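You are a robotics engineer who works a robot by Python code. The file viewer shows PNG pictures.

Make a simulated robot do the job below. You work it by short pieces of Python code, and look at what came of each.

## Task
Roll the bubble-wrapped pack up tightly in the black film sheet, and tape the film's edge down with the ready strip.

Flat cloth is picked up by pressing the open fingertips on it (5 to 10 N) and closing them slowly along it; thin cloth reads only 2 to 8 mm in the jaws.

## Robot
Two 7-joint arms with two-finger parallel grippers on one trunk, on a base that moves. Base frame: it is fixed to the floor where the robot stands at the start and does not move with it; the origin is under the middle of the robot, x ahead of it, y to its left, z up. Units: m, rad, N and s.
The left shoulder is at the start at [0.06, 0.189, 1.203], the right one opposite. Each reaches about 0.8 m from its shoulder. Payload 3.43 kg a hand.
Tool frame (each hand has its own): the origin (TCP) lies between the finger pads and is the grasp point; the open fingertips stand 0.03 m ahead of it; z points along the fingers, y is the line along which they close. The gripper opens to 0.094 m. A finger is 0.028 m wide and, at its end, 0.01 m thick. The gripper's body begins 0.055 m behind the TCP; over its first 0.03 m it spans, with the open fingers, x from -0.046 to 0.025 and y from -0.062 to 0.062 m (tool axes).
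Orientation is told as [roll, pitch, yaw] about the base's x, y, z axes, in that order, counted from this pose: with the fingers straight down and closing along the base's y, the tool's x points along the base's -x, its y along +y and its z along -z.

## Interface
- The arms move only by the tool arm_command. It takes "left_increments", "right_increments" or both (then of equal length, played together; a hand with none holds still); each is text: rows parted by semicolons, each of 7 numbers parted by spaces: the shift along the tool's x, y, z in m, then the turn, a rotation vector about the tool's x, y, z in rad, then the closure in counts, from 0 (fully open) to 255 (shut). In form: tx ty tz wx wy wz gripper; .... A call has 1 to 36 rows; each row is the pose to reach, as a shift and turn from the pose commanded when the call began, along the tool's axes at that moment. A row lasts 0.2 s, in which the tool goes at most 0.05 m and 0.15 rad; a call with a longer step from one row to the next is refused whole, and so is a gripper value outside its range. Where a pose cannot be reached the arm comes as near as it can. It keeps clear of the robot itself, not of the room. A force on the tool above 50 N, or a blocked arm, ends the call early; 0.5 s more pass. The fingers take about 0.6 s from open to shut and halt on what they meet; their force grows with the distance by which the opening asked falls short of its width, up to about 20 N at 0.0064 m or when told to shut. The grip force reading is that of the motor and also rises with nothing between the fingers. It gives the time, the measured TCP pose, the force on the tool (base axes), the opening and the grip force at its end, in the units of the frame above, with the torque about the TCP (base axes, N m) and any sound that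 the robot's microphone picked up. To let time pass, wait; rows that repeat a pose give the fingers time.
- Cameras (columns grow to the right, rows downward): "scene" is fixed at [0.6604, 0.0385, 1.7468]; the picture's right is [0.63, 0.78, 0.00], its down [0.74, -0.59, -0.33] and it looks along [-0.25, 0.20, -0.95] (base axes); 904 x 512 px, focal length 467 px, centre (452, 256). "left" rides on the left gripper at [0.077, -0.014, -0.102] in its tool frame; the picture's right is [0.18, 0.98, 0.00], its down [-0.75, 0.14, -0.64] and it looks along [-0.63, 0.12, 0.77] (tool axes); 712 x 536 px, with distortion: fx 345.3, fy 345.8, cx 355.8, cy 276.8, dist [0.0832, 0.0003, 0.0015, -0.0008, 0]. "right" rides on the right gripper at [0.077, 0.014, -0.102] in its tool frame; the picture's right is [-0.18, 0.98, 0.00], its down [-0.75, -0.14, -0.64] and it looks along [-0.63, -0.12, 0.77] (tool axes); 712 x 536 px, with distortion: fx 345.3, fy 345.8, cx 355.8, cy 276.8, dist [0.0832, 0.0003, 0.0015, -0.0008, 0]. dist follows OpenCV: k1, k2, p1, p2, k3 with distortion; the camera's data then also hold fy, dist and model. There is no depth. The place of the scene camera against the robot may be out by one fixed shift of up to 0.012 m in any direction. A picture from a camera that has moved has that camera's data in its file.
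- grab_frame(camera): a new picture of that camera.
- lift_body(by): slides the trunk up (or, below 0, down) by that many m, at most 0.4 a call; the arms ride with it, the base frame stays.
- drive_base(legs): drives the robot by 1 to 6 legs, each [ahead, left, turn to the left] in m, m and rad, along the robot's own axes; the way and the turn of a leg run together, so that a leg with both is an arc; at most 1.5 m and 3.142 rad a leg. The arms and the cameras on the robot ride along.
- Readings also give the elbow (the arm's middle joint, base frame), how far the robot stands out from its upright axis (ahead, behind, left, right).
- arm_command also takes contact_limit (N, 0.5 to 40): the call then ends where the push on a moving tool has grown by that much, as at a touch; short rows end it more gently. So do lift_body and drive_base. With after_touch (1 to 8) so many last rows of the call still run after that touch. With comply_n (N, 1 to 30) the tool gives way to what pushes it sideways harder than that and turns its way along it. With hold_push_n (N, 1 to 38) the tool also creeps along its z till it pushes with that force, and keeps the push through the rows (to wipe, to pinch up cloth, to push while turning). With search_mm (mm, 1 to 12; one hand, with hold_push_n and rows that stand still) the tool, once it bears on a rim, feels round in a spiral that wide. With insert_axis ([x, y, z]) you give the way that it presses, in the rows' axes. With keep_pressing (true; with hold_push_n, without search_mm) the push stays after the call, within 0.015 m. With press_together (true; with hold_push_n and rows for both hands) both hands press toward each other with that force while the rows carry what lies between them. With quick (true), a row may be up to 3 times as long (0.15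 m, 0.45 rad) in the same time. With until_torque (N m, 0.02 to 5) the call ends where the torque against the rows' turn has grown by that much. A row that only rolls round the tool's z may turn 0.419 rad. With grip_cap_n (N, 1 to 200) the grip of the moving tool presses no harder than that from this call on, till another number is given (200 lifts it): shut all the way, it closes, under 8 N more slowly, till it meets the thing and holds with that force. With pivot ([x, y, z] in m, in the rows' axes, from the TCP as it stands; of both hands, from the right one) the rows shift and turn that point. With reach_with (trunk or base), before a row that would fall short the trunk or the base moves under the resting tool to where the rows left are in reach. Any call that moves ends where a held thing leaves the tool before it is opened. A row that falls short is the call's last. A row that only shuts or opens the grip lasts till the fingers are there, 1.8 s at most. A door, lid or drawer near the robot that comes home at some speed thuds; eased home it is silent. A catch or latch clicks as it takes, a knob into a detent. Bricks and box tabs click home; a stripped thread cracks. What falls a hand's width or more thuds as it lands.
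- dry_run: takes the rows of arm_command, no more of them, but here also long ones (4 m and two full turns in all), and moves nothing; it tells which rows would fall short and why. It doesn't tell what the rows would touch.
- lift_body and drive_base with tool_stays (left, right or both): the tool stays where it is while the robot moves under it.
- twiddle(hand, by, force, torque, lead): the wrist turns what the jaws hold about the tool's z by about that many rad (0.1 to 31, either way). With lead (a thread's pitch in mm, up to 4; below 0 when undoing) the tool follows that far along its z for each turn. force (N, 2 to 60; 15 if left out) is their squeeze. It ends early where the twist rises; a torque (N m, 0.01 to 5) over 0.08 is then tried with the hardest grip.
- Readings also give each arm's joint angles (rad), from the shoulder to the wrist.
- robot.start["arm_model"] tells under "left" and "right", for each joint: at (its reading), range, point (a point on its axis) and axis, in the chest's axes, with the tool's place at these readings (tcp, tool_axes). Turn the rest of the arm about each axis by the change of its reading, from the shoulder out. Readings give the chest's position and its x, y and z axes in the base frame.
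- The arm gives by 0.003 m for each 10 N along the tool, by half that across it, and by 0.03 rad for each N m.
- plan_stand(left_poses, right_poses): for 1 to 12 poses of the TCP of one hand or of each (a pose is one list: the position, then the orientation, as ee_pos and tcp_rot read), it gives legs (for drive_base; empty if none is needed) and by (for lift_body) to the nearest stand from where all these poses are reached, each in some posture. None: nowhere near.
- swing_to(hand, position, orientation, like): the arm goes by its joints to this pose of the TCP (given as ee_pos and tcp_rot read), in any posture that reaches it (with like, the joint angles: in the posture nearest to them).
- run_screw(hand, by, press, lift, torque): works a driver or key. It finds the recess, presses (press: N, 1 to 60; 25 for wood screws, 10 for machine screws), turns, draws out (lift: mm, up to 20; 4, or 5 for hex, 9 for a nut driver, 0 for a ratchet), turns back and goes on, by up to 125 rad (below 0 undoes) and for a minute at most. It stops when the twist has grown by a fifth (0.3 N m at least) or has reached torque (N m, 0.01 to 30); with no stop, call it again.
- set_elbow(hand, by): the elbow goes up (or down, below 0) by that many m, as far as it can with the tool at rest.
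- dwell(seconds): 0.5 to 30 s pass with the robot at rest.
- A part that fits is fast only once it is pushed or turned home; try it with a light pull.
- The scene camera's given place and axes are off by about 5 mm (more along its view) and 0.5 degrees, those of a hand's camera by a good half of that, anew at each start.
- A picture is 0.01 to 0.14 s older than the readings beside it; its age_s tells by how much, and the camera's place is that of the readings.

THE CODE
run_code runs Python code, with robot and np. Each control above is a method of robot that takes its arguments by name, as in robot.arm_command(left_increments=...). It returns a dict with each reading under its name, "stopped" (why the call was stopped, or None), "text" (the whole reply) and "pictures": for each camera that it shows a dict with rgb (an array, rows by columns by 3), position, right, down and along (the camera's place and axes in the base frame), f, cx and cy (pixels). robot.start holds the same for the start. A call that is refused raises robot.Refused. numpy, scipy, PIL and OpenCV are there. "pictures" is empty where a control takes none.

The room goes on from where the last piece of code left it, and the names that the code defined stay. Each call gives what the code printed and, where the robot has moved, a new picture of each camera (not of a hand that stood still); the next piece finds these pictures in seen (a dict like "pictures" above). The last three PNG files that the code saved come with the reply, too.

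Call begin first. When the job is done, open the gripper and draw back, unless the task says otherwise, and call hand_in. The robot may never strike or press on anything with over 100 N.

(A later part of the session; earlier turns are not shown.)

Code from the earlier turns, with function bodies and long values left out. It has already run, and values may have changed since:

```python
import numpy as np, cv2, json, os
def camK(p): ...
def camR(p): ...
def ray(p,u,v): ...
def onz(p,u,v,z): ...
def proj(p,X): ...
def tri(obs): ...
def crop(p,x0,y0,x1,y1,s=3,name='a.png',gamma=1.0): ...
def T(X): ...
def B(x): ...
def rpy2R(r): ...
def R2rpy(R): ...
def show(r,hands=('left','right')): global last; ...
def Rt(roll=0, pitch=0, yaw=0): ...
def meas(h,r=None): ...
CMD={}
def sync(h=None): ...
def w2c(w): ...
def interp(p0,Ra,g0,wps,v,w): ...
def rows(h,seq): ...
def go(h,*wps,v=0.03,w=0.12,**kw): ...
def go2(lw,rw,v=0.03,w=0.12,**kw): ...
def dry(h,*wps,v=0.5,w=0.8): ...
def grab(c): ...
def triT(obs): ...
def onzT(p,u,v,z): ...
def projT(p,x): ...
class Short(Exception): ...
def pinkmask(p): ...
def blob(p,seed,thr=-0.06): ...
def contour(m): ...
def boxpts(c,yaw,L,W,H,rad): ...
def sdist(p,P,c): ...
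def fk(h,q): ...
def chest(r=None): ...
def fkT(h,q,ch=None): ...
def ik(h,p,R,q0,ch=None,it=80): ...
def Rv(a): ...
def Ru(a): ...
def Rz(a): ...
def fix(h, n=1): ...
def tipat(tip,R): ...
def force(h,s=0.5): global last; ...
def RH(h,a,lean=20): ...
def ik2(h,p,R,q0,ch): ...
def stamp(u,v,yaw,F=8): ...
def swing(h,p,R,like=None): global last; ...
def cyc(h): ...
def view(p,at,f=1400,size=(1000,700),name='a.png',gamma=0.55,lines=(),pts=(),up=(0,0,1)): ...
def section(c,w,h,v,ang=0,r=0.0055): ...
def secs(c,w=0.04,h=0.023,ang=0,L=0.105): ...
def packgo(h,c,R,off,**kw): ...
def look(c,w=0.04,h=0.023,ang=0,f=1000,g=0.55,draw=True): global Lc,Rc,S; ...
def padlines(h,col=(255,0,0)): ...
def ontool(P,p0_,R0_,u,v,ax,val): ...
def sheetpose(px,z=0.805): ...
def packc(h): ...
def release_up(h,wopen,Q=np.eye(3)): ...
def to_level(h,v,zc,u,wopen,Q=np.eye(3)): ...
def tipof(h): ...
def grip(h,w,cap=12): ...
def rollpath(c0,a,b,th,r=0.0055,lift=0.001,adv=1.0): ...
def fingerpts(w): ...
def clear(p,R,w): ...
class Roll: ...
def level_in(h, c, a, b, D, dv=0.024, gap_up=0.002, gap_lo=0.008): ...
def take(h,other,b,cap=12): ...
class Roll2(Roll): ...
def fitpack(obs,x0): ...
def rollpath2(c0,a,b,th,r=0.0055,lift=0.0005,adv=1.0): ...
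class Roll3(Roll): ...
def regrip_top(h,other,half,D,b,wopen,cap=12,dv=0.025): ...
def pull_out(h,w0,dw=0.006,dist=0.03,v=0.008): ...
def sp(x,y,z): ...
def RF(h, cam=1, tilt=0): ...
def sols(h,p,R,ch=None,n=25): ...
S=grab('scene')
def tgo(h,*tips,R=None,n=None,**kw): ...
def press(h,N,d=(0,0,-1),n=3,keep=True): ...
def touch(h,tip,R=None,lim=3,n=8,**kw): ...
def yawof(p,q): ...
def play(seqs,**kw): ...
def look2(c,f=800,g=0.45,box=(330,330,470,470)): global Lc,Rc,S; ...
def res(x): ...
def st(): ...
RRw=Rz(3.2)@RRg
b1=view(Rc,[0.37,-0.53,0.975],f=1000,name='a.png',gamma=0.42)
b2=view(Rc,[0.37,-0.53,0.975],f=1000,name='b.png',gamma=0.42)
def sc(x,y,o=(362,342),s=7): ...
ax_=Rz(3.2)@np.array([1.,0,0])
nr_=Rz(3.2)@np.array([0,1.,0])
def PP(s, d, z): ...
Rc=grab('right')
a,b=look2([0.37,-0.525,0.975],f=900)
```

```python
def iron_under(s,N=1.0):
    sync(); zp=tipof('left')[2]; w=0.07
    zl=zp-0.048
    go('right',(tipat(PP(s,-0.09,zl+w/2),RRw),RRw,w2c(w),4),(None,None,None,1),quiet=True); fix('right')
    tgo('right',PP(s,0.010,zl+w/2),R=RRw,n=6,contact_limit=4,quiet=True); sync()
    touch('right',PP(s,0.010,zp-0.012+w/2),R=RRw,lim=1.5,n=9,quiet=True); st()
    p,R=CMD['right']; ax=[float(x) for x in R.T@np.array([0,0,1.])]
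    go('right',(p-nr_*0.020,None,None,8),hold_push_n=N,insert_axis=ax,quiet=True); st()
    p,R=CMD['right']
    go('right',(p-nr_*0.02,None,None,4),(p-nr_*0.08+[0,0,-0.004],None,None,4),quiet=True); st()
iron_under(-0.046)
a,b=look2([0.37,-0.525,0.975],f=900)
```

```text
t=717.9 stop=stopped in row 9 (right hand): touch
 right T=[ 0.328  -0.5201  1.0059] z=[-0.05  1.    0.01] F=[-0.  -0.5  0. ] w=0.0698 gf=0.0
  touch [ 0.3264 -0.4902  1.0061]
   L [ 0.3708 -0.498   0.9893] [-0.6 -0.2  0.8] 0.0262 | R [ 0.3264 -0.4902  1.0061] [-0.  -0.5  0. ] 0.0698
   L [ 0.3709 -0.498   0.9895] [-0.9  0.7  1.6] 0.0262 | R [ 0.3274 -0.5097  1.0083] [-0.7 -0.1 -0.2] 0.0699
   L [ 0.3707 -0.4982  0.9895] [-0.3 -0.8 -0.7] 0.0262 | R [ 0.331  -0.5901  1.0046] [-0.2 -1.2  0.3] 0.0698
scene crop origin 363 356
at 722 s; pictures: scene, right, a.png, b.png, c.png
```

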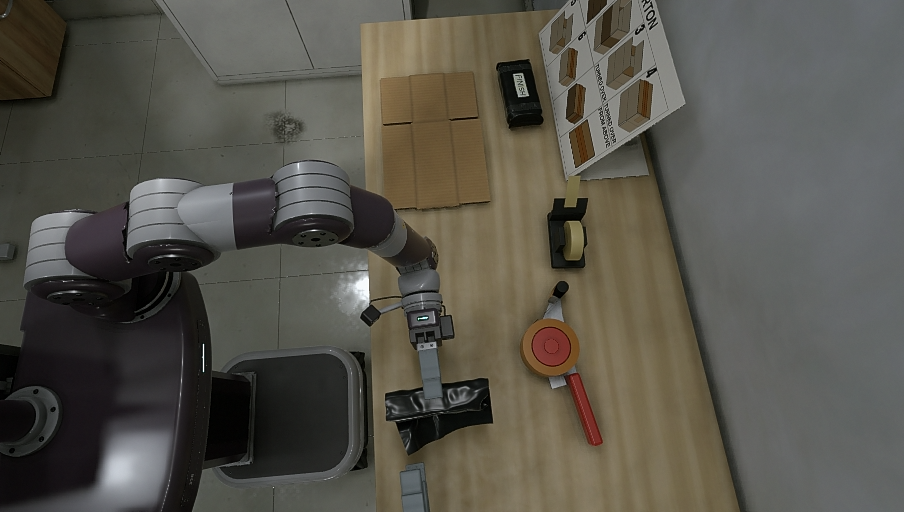

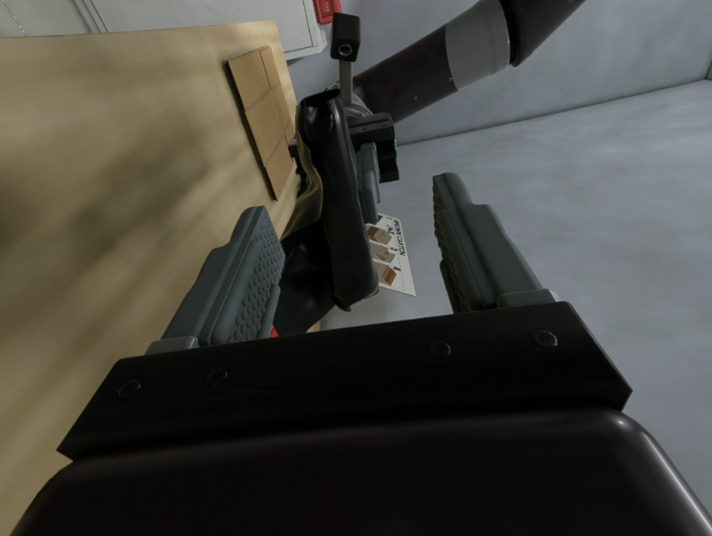

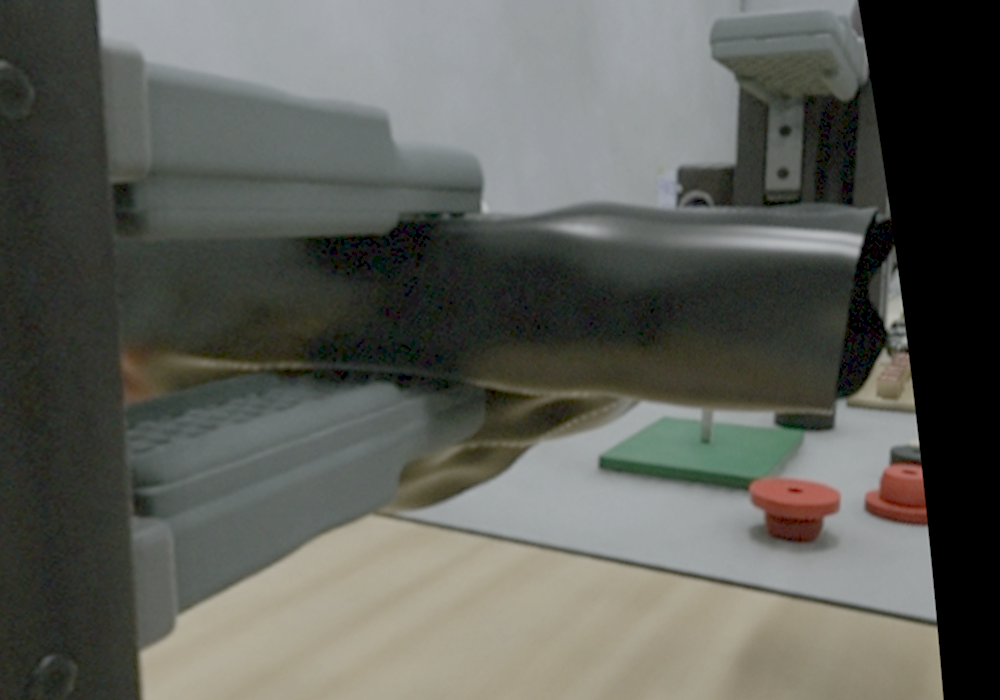

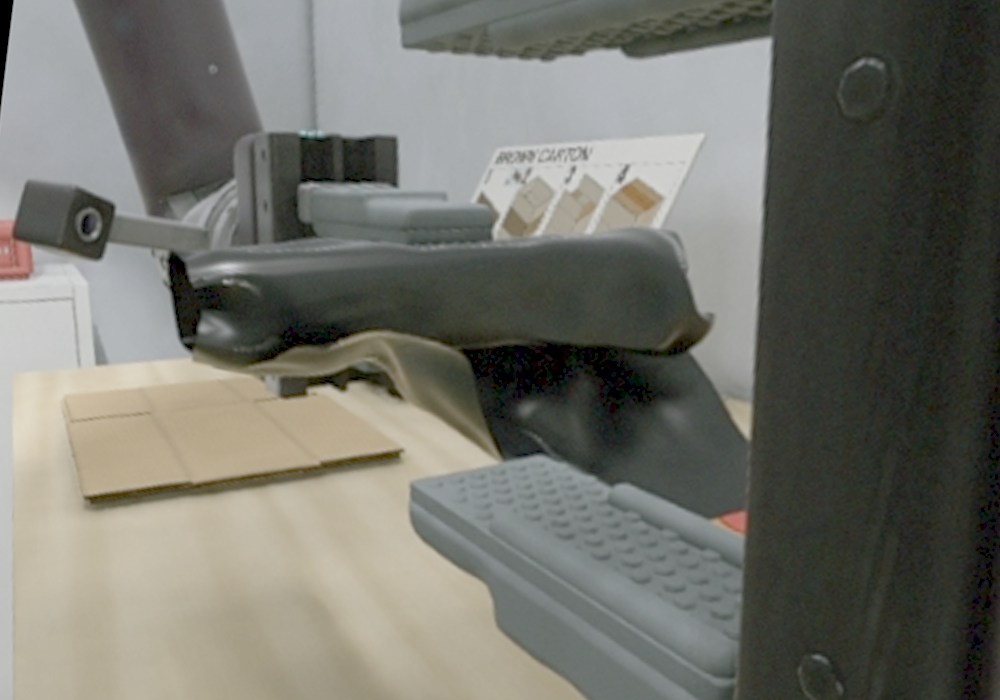

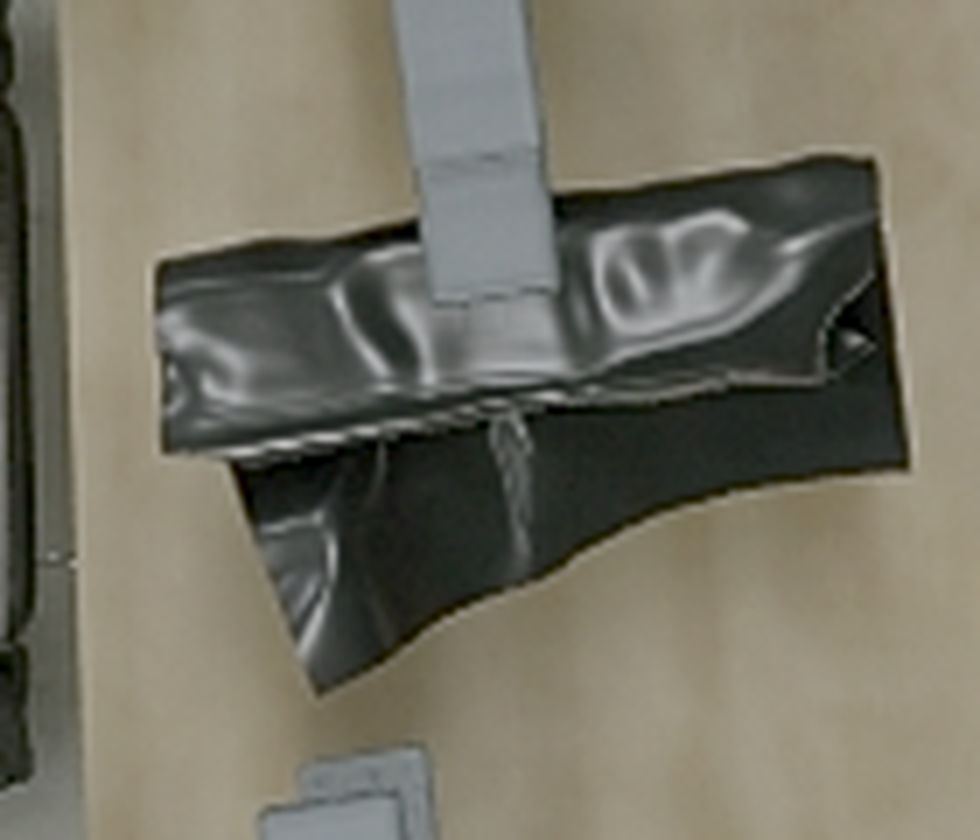

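```python
def iron_under(s,N=1.0,low=0.075,dmax=0.010):
    sync(); zp=tipof('left')[2]; w=0.07
    zl=zp-low
    go('right',(tipat(PP(s,-0.10,zl+w/2),RRw),RRw,w2c(w),5),(None,None,None,1),quiet=True); fix('right')
    # upper finger would meet the pack's side when this low, so rise part of the way first
    tgo('right',PP(s,-0.028,zl+w/2),R=RRw,n=5,contact_limit=4,quiet=True); sync()
    tgo('right',PP(s,-0.028,zp-0.045+w/2),PP(s,dmax,zp-0.045+w/2),R=RRw,n=4,contact_limit=4,quiet=True); sync()
    touch('right',PP(s,dmax,zp-0.012+w/2),R=RRw,lim=1.5,n=9,quiet=True); st()
    p,R=CMD['right']; ax=[float(x) for x in R.T@np.array([0,0,1.])]
    go('right',(p-nr_*(0.010+dmax),None,None,8),hold_push_n=N,insert_axis=ax,quiet=True); st()
    p,R=CMD['right']
    go('right',(p-nr_*0.02,None,None,4),(p-nr_*0.08+[0,0,-0.002],None,None,4),quiet=True); st()
sync(); p,R=CMD['right']; go('right',(p-nr_*0.02,None,None,2),quiet=True)
iron_under(0.046)
tgo('right',PP(-0.01,-0.11,1.0),R=RRw,n=4,quiet=True)
a,b=look2([0.37,-0.525,0.975],f=900)
```

```text
t=734.5 stop=stopped in row 9 (right hand): touch
 right T=[ 0.4203 -0.5168  1.0099] z=[-0.06  1.   -0.  ] F=[-0.2 -0.8 -1.6] w=0.0701 gf=0.9
  touch [ 0.4186 -0.4869  1.0098]
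   L [ 0.3709 -0.4978  0.9898] [ 0.7 -1.   1.3] 0.0262 | R [ 0.4186 -0.4869  1.0098] [-0.2 -0.8 -1.6] 0.0701
   L [ 0.3708 -0.498   0.9896] [-0.3 -0.4  0.6] 0.0262 | R [ 0.4194 -0.5041  1.0101] [ 0.1 -0.2 -0.4] 0.0698
   L [ 0.3707 -0.4984  0.9894] [0.1 0.3 0. ] 0.0262 | R [ 0.4235 -0.5853  1.008 ] [-0.9  0.7 -0.5] 0.0697
scene crop origin 363 356
at 740 s; pictures: scene, right, a.png, b.png, c.png
```

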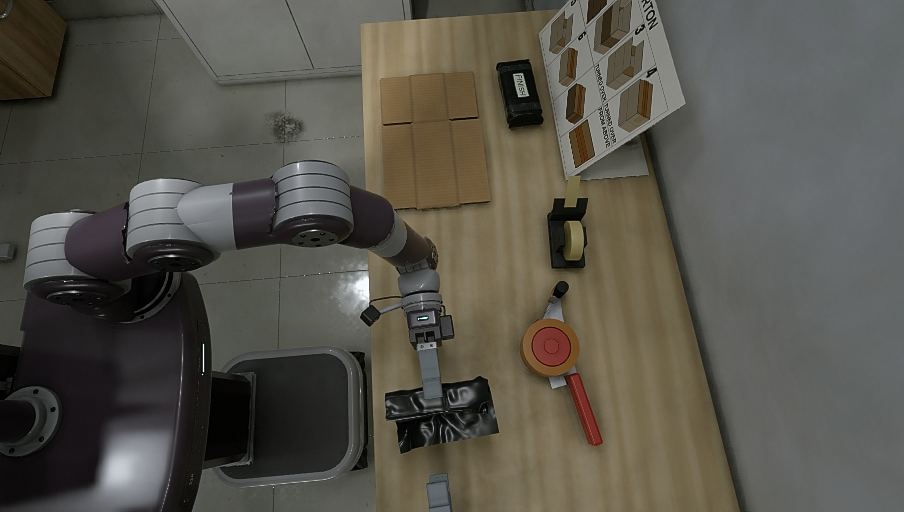

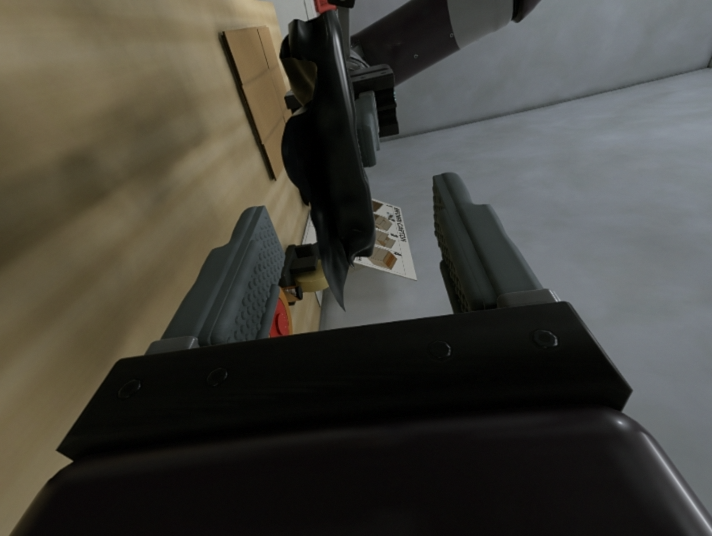

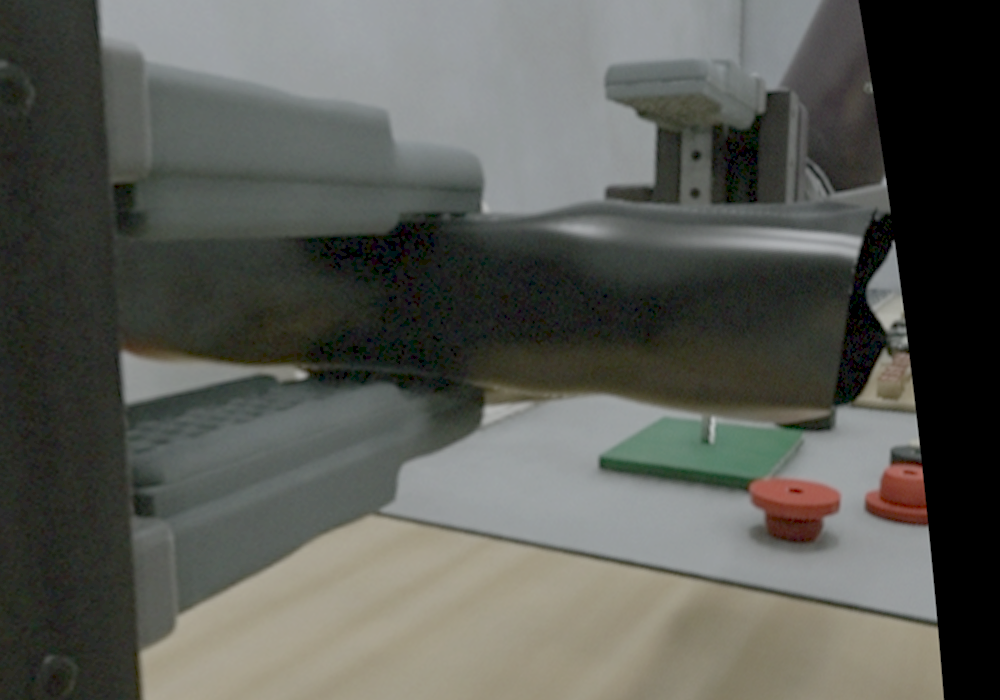

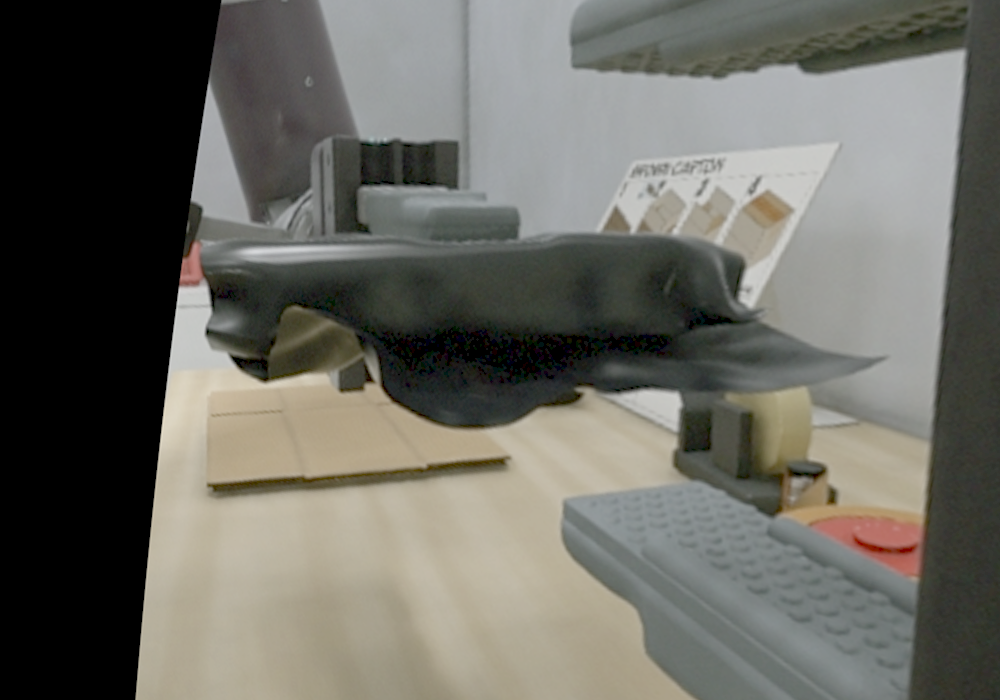

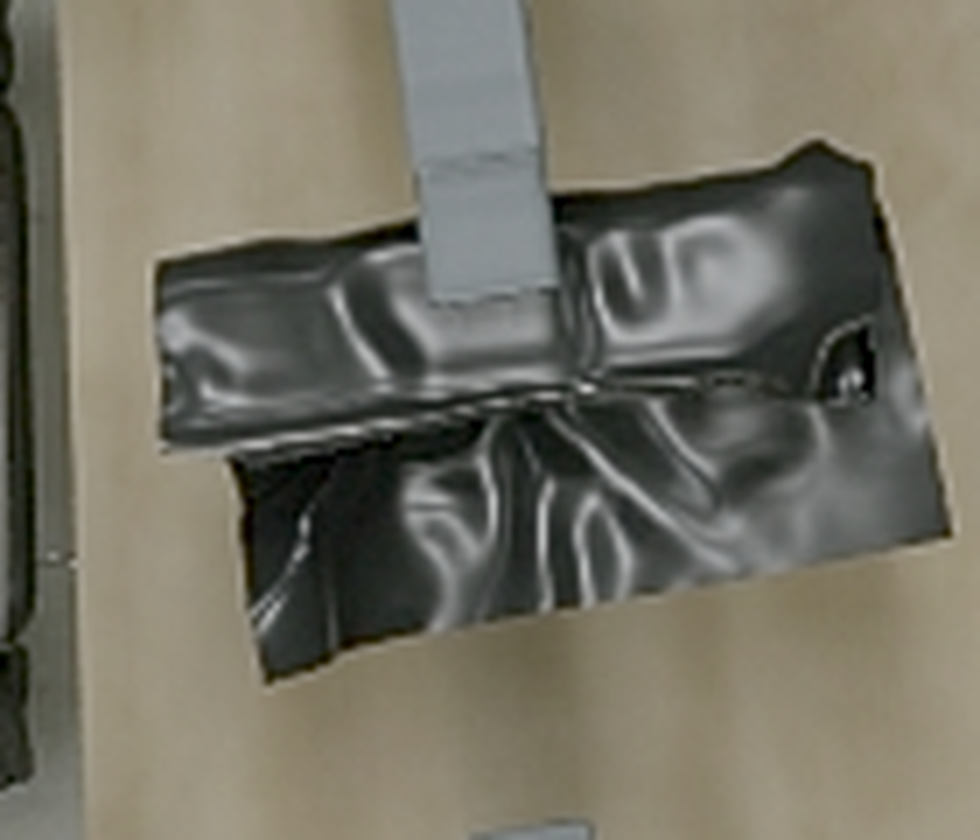

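```python
W3=0.032
def wipe_up(s,first=False):
    sync(); zp=tipof('left')[2]
    if first:
        go('right',(tipat(PP(s,-0.11,zp-0.078),RRw),RRw,w2c(W3),5),(None,None,None,1),quiet=True); fix('right')
        tgo('right',PP(s,-0.029,zp-0.078),R=RRw,n=5,contact_limit=4,quiet=True); sync()
    else:
        go('right',(tipat(PP(s,-0.04,zp-0.045),RRw),RRw,w2c(W3),5),(None,None,None,1),quiet=True); fix('right')
    tgo('right',PP(s,-0.029,zp-0.045),PP(s,-0.028,zp-0.011-W3/2),R=RRw,n=4,contact_limit=4,quiet=True); sync()
    touch('right',PP(s,-0.015,zp-0.011-W3/2),R=RRw,lim=1.5,n=8,quiet=True)
    p,R=CMD['right']; dz=zp+0.007-W3/2-tipof('right')[2]
    go('right',(None,None,None,2),(p+[0,0,dz],None,None,10),hold_push_n=2 if abs(s)<0.02 else 1.3,quiet=True); st()
    print('   d',(tipof('right')-PP(0,0,0))@nr_)
wipe_up(0,True)
a,b=look2([0.37,-0.515,0.99],f=900)
```

```text
t=749.7 stop=stopped in row 5 (right hand): touch
 right T=[ 0.3736 -0.5521  0.9618] z=[-0.06  1.    0.  ] F=[ 0.6  0.  -0.2] w=0.0317 gf=0.0
  touch [ 0.3717 -0.5222  0.9618]
   L [ 0.3715 -0.498   0.9897] [0.2 1.5 0. ] 0.0262 | R [ 0.3704 -0.5203  0.9816] [ 0.3 -2.7 -1. ] 0.0317
   d -0.022197214258757623
scene crop origin 363 349
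at 752 s; pictures: scene, right, a.png, b.png, c.png
```

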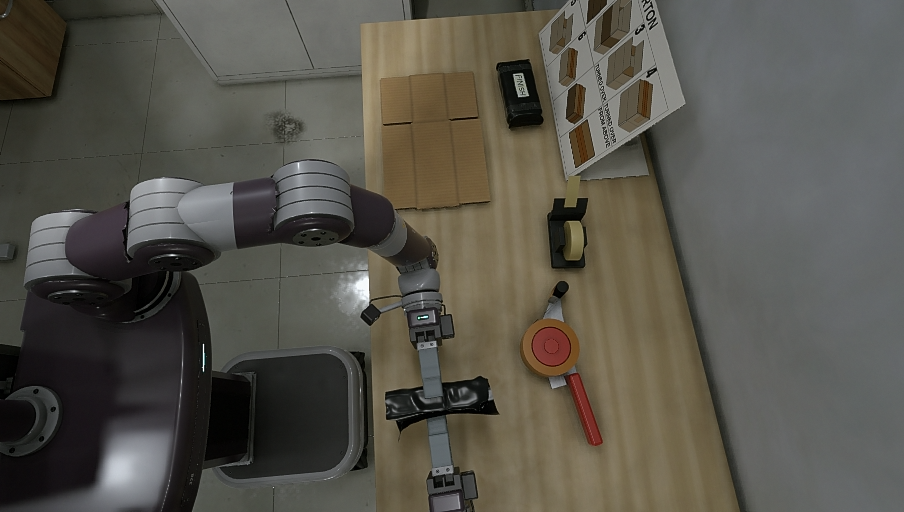

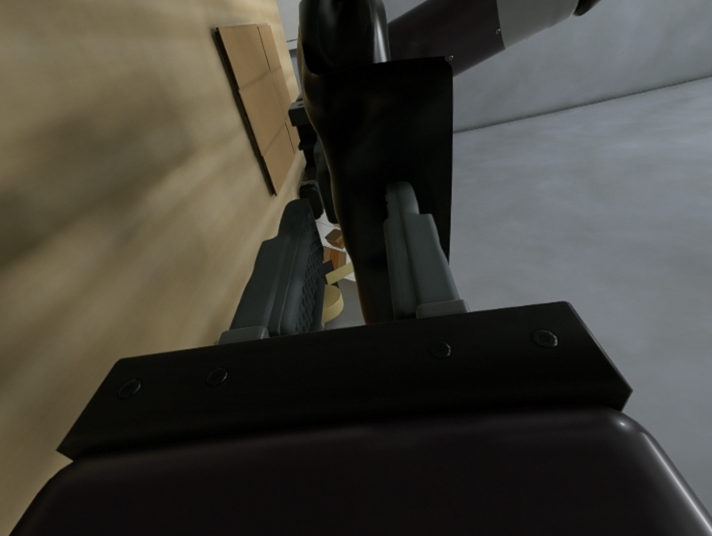

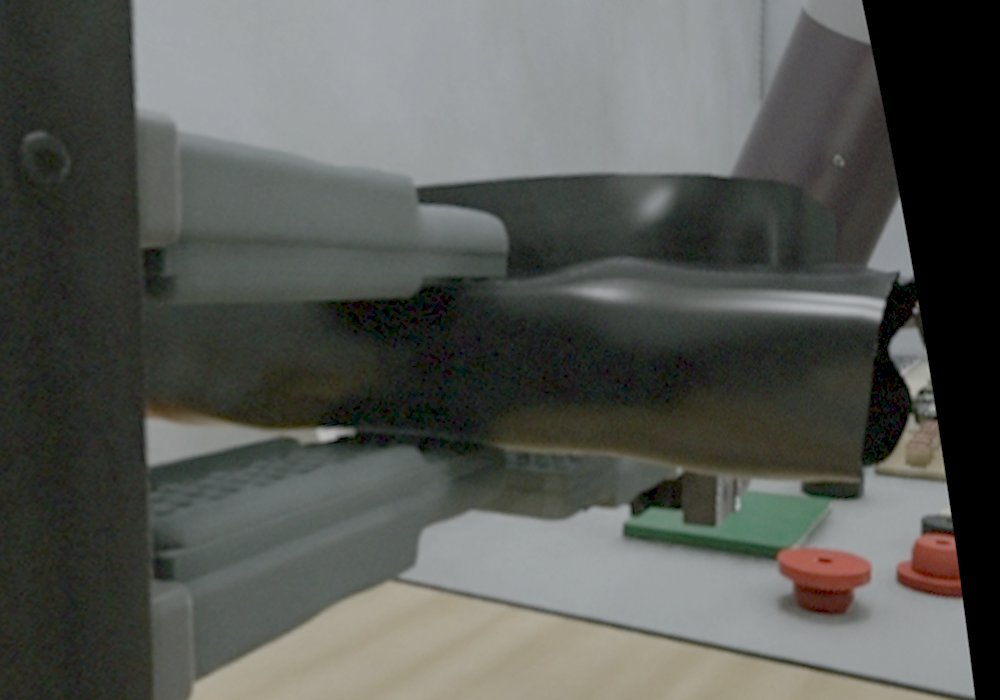

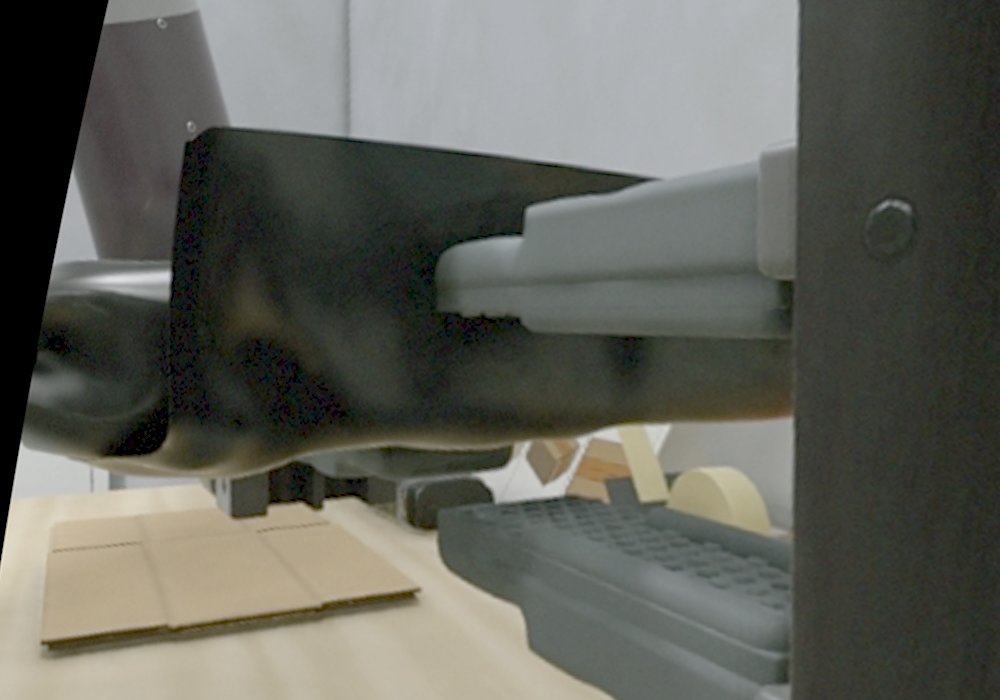

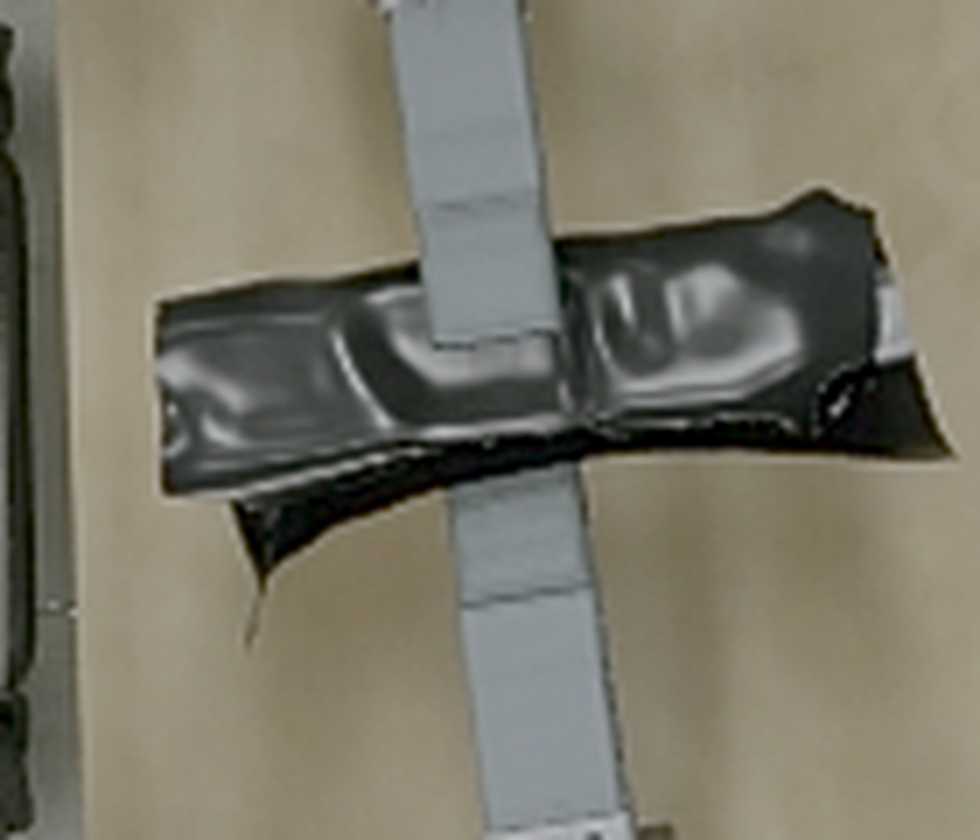

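```python
def wipe_over(s,dend=-0.009,N=1.5):
    sync(); zp=tipof('left')[2]; d0=(tipof('right')-PP(0,0,0))@nr_
    tgo('right',PP(s,d0,zp+0.0135-W3/2),PP(s,d0+0.002,zp+0.016-W3/2),PP(s,d0+0.006,zp+0.016-W3/2),R=RRw,n=2,contact_limit=5,quiet=True); st()
    p,R=CMD['right']; ax=[float(x) for x in R.T@np.array([0,0,-1.])]; dd=dend-(tipof('right')-PP(0,0,0))@nr_
    go('right',(None,None,None,2),(p+nr_*dd,None,None,max(5,int(dd/0.0015))),hold_push_n=N,insert_axis=ax,quiet=True); st()
wipe_over(0)
a,b=look2([0.37,-0.51,0.99],f=900)
```

```text
L [ 0.3716 -0.498   0.9895] [-0.9  1.1  0.5] 0.0262 | R [ 0.3739 -0.5149  0.991 ] [-0.1 -1.5 -0.2] 0.0315
   L [ 0.3715 -0.4982  0.9892] [-0.3  1.3 -0.5] 0.0262 | R [ 0.3725 -0.5058  0.9878] [-0.2 -0.8  1.2] 0.0318
scene crop origin 362 345
at 756 s; pictures: scene, right, a.png, b.png, c.png
```

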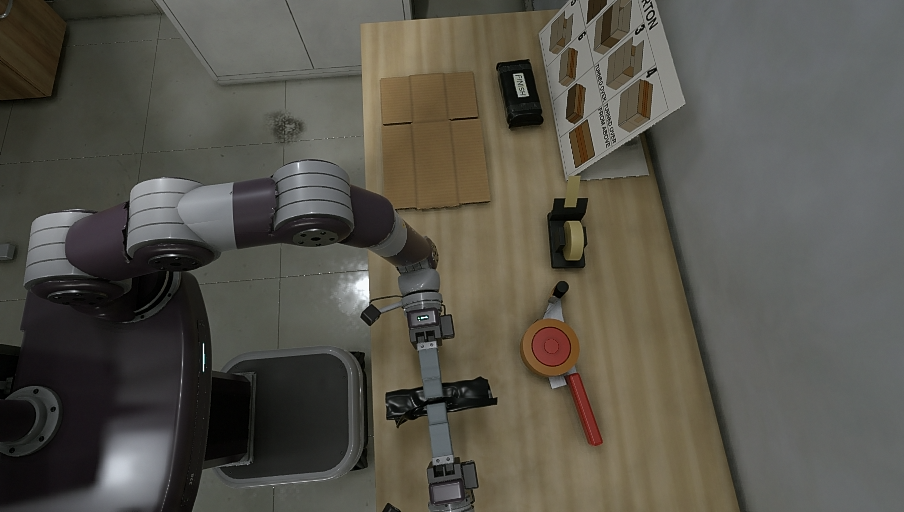

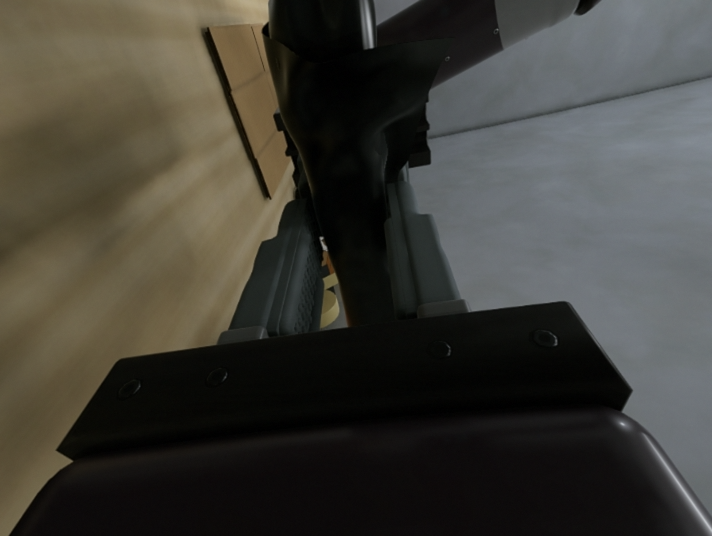

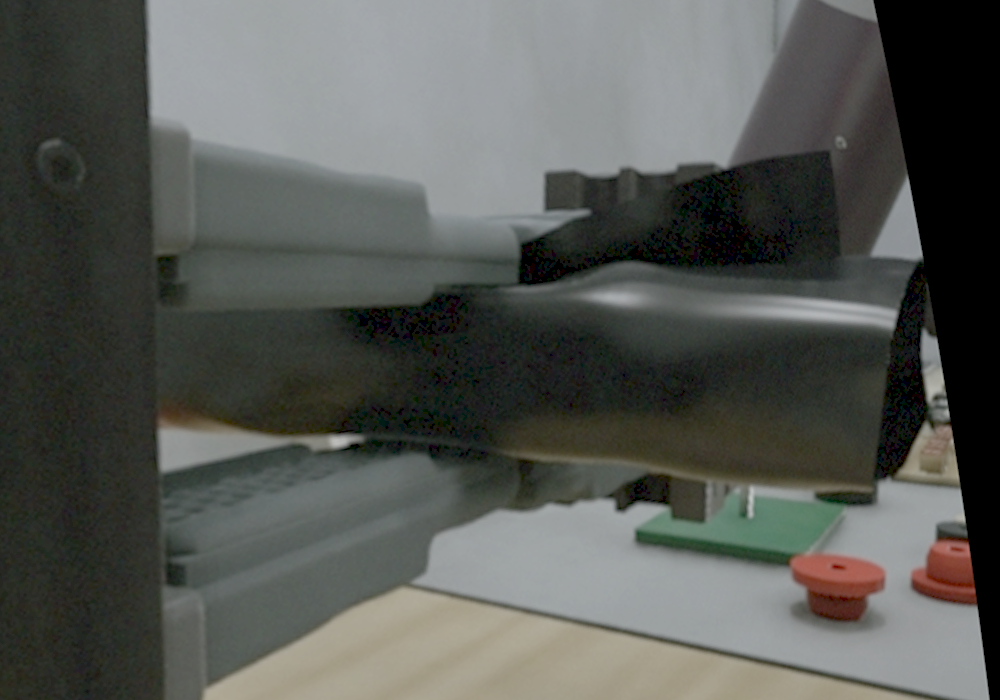

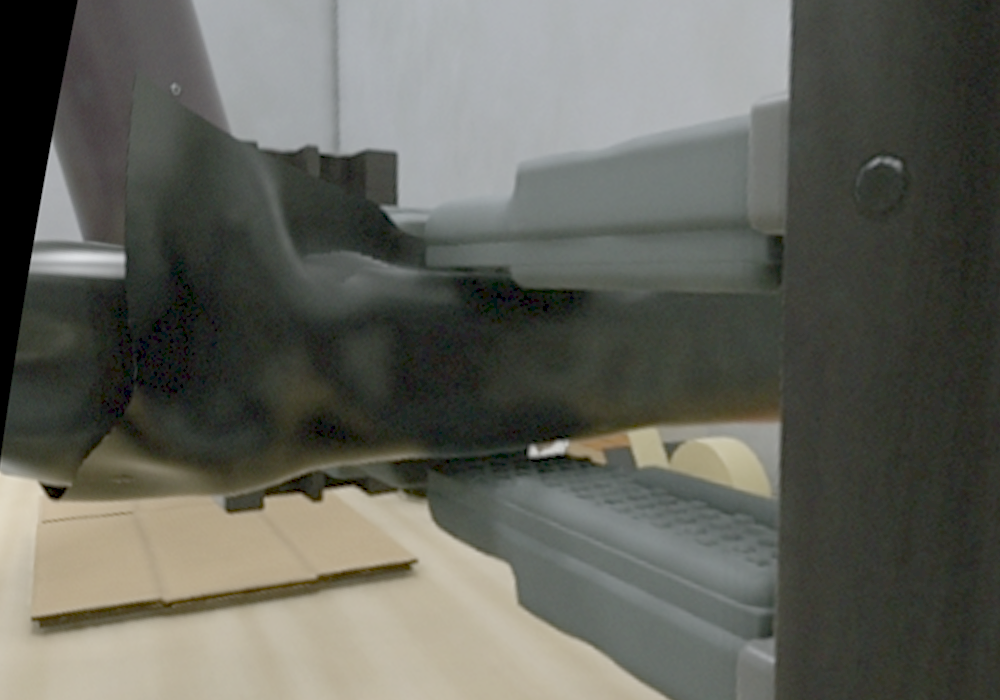

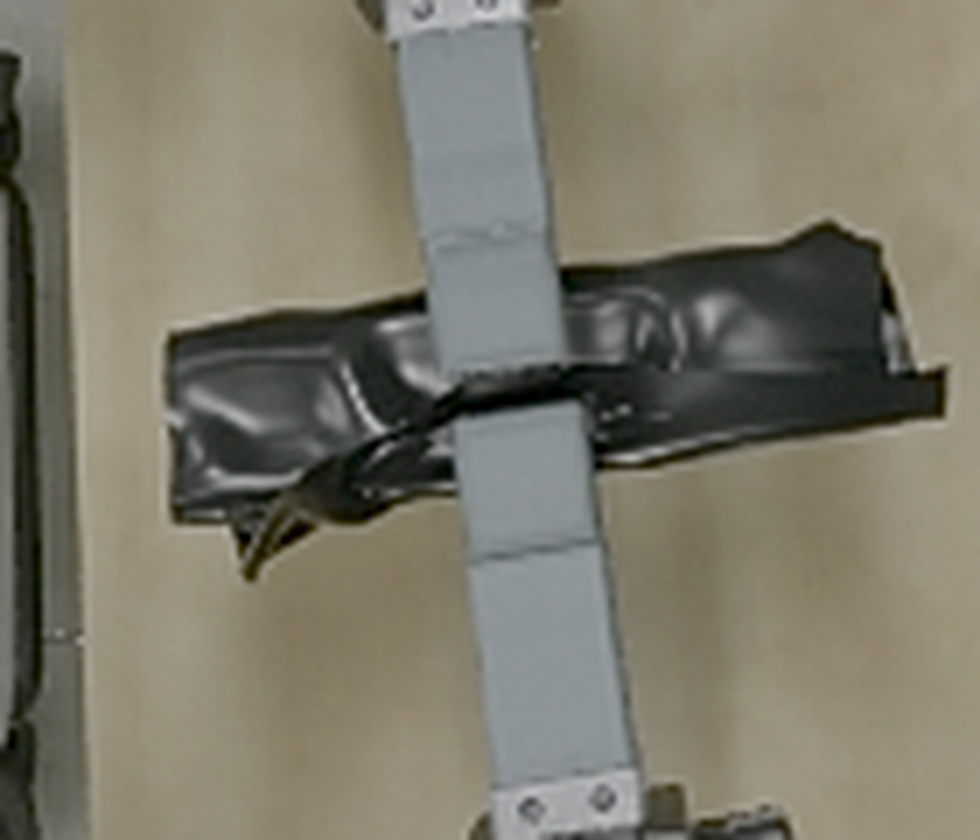

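```python
def leave(s):
    sync(); zp=tipof('left')[2]; z=tipof('right')[2]
    tgo('right',PP(s,(tipof('right')-PP(0,0,0))@nr_-0.001,z+0.003),PP(s,-0.055,z+0.003),R=RRw,n=3,quiet=True)
def wipe_up2(s,N=1.3):
    sync(); zp=tipof('left')[2]
    tgo('right',PP(s,-0.055,zp-0.035),R=RRw,n=5,quiet=True); fix('right')
    tgo('right',PP(s,-0.031,zp-0.033),R=RRw,n=4,contact_limit=4,quiet=True); sync()
    touch('right',PP(s,-0.015,zp-0.012-W3/2),R=RRw,lim=1.2,n=9,quiet=True)
    p,R=CMD['right']; dz=zp+0.006-W3/2-tipof('right')[2]
    go('right',(None,None,None,2),(p+[0,0,dz],None,None,10),hold_push_n=N,quiet=True); st()
    print('   d',(tipof('right')-PP(0,0,0))@nr_)
leave(0)
wipe_up2(-0.047)
Rc=grab('right'); view(Rc,[0.34,-0.515,0.99],f=900,name='d.png',gamma=0.42)
wipe_over(-0.047,dend=-0.002,N=1.0)
a,b=look2([0.35,-0.51,0.99],f=900)
```

```text
t=762.8 stop=stopped in row 6 (right hand): touch
 right T=[ 0.328  -0.5544  0.9579] z=[-0.06  1.   -0.  ] F=[-0.1  0.4 -0.5] w=0.0316 gf=0.0
  touch [ 0.3263 -0.5245  0.9578]
   L [ 0.3705 -0.4973  0.9909] [-0.7  1.1  0.6] 0.0262 | R [ 0.3242 -0.5213  0.9808] [-0.  -1.7 -0.9] 0.0316
   d -0.021374926144049178
   L [ 0.3707 -0.4977  0.9907] [-0.2  0.2 -0.4] 0.0262 | R [ 0.3237 -0.5166  0.988 ] [-1.1 -0.5 -0.5] 0.0318
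   L [ 0.3705 -0.497   0.9905] [0.5 1.9 0.6] 0.0262 | R [ 0.3228 -0.5029  0.9874] [-0.2 -0.9  0.7] 0.0321
scene crop origin 349 346
at 770 s; pictures: scene, right, a.png, b.png, c.png
```

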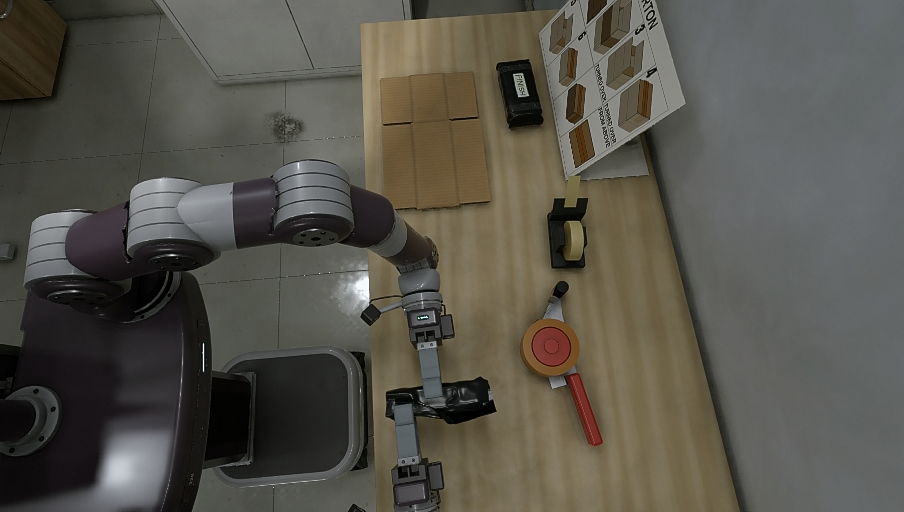

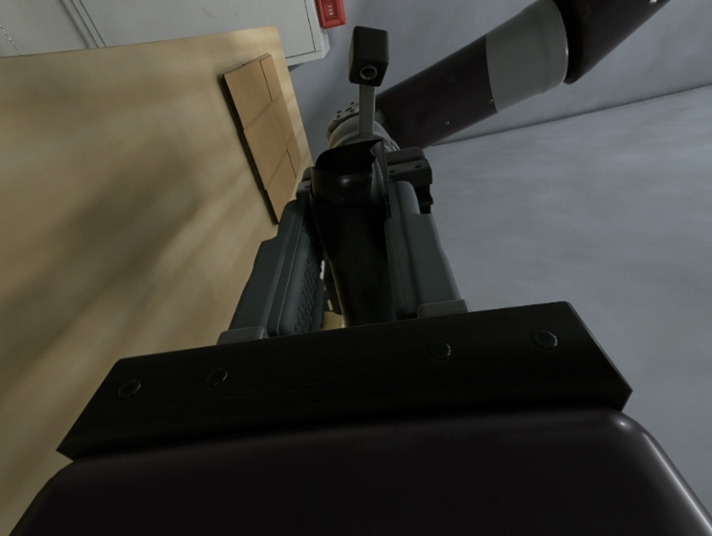

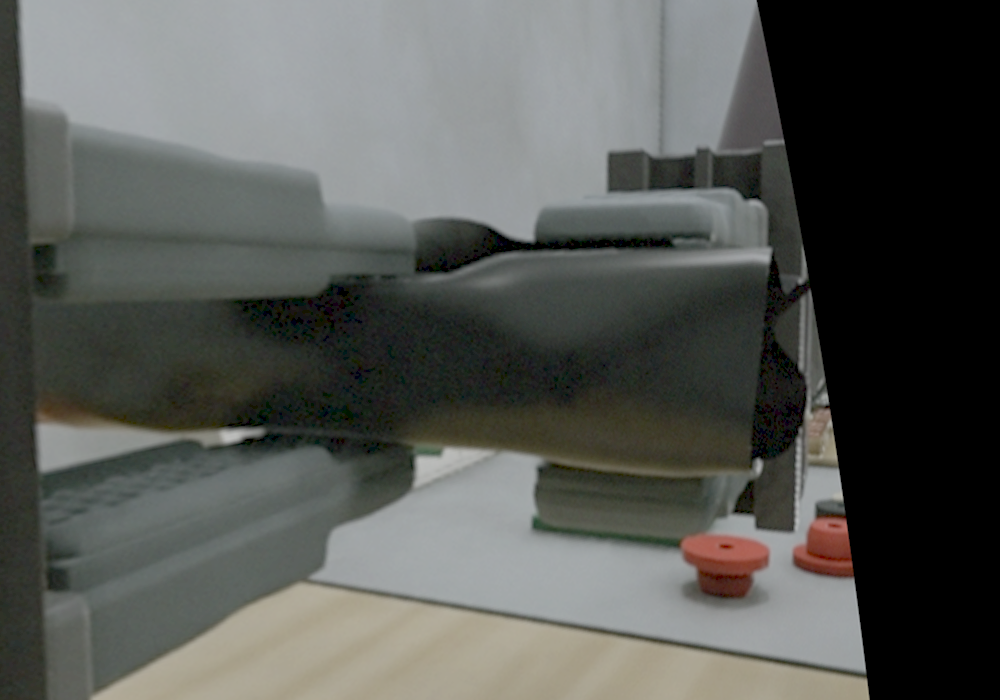

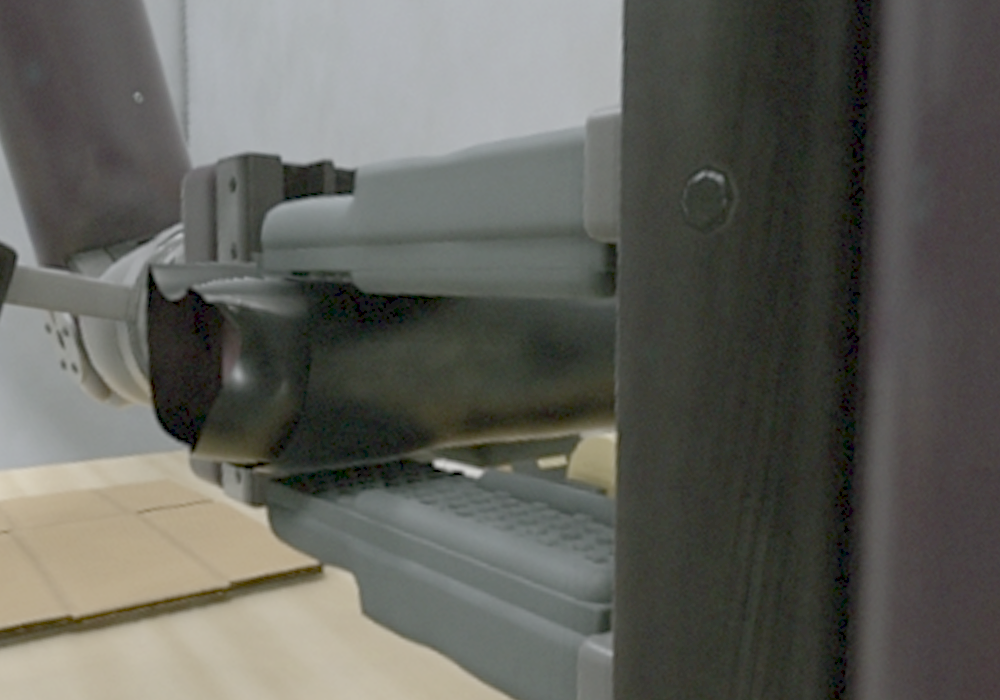

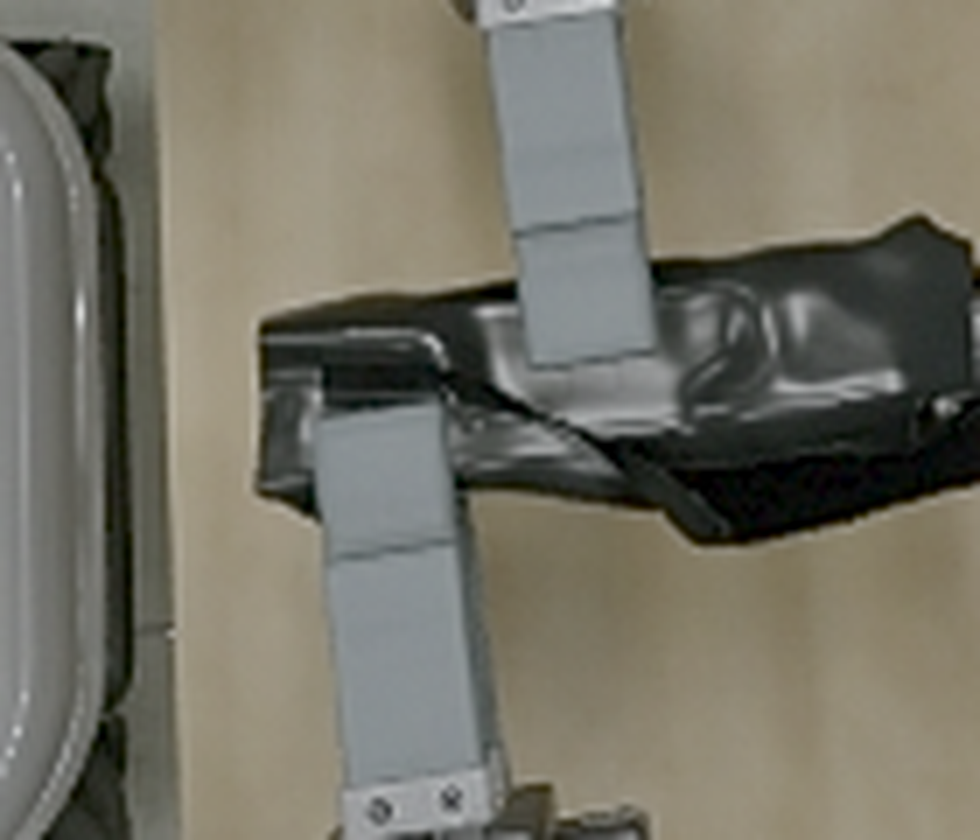

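```python
sync(); p,R=CMD['right']; dz=tipof('left')[2]-0.0008-tipof('right')[2]
go('right',(p+[0,0,dz],None,w2c(0.029),3),(None,None,w2c(0.018),2),(None,None,None,2),grip_cap_n=6,quiet=True); st()
go('right',(None,None,w2c(W3),3),grip_cap_n=200,quiet=True)
leave(-0.047)
tgo('right',PP(-0.02,-0.10,0.99),R=RRw,n=4,quiet=True)
a,b=look2([0.37,-0.51,0.99],f=900)
```

```text
L [ 0.3705 -0.4975  0.9906] [-0.8 -0.1 -0.3] 0.0262 | R [ 0.3217 -0.5028  0.9907] [ 1.3 -0.9  0.6] 0.0271
scene crop origin 362 345
at 778 s; pictures: scene, right, a.png, b.png, c.png
```

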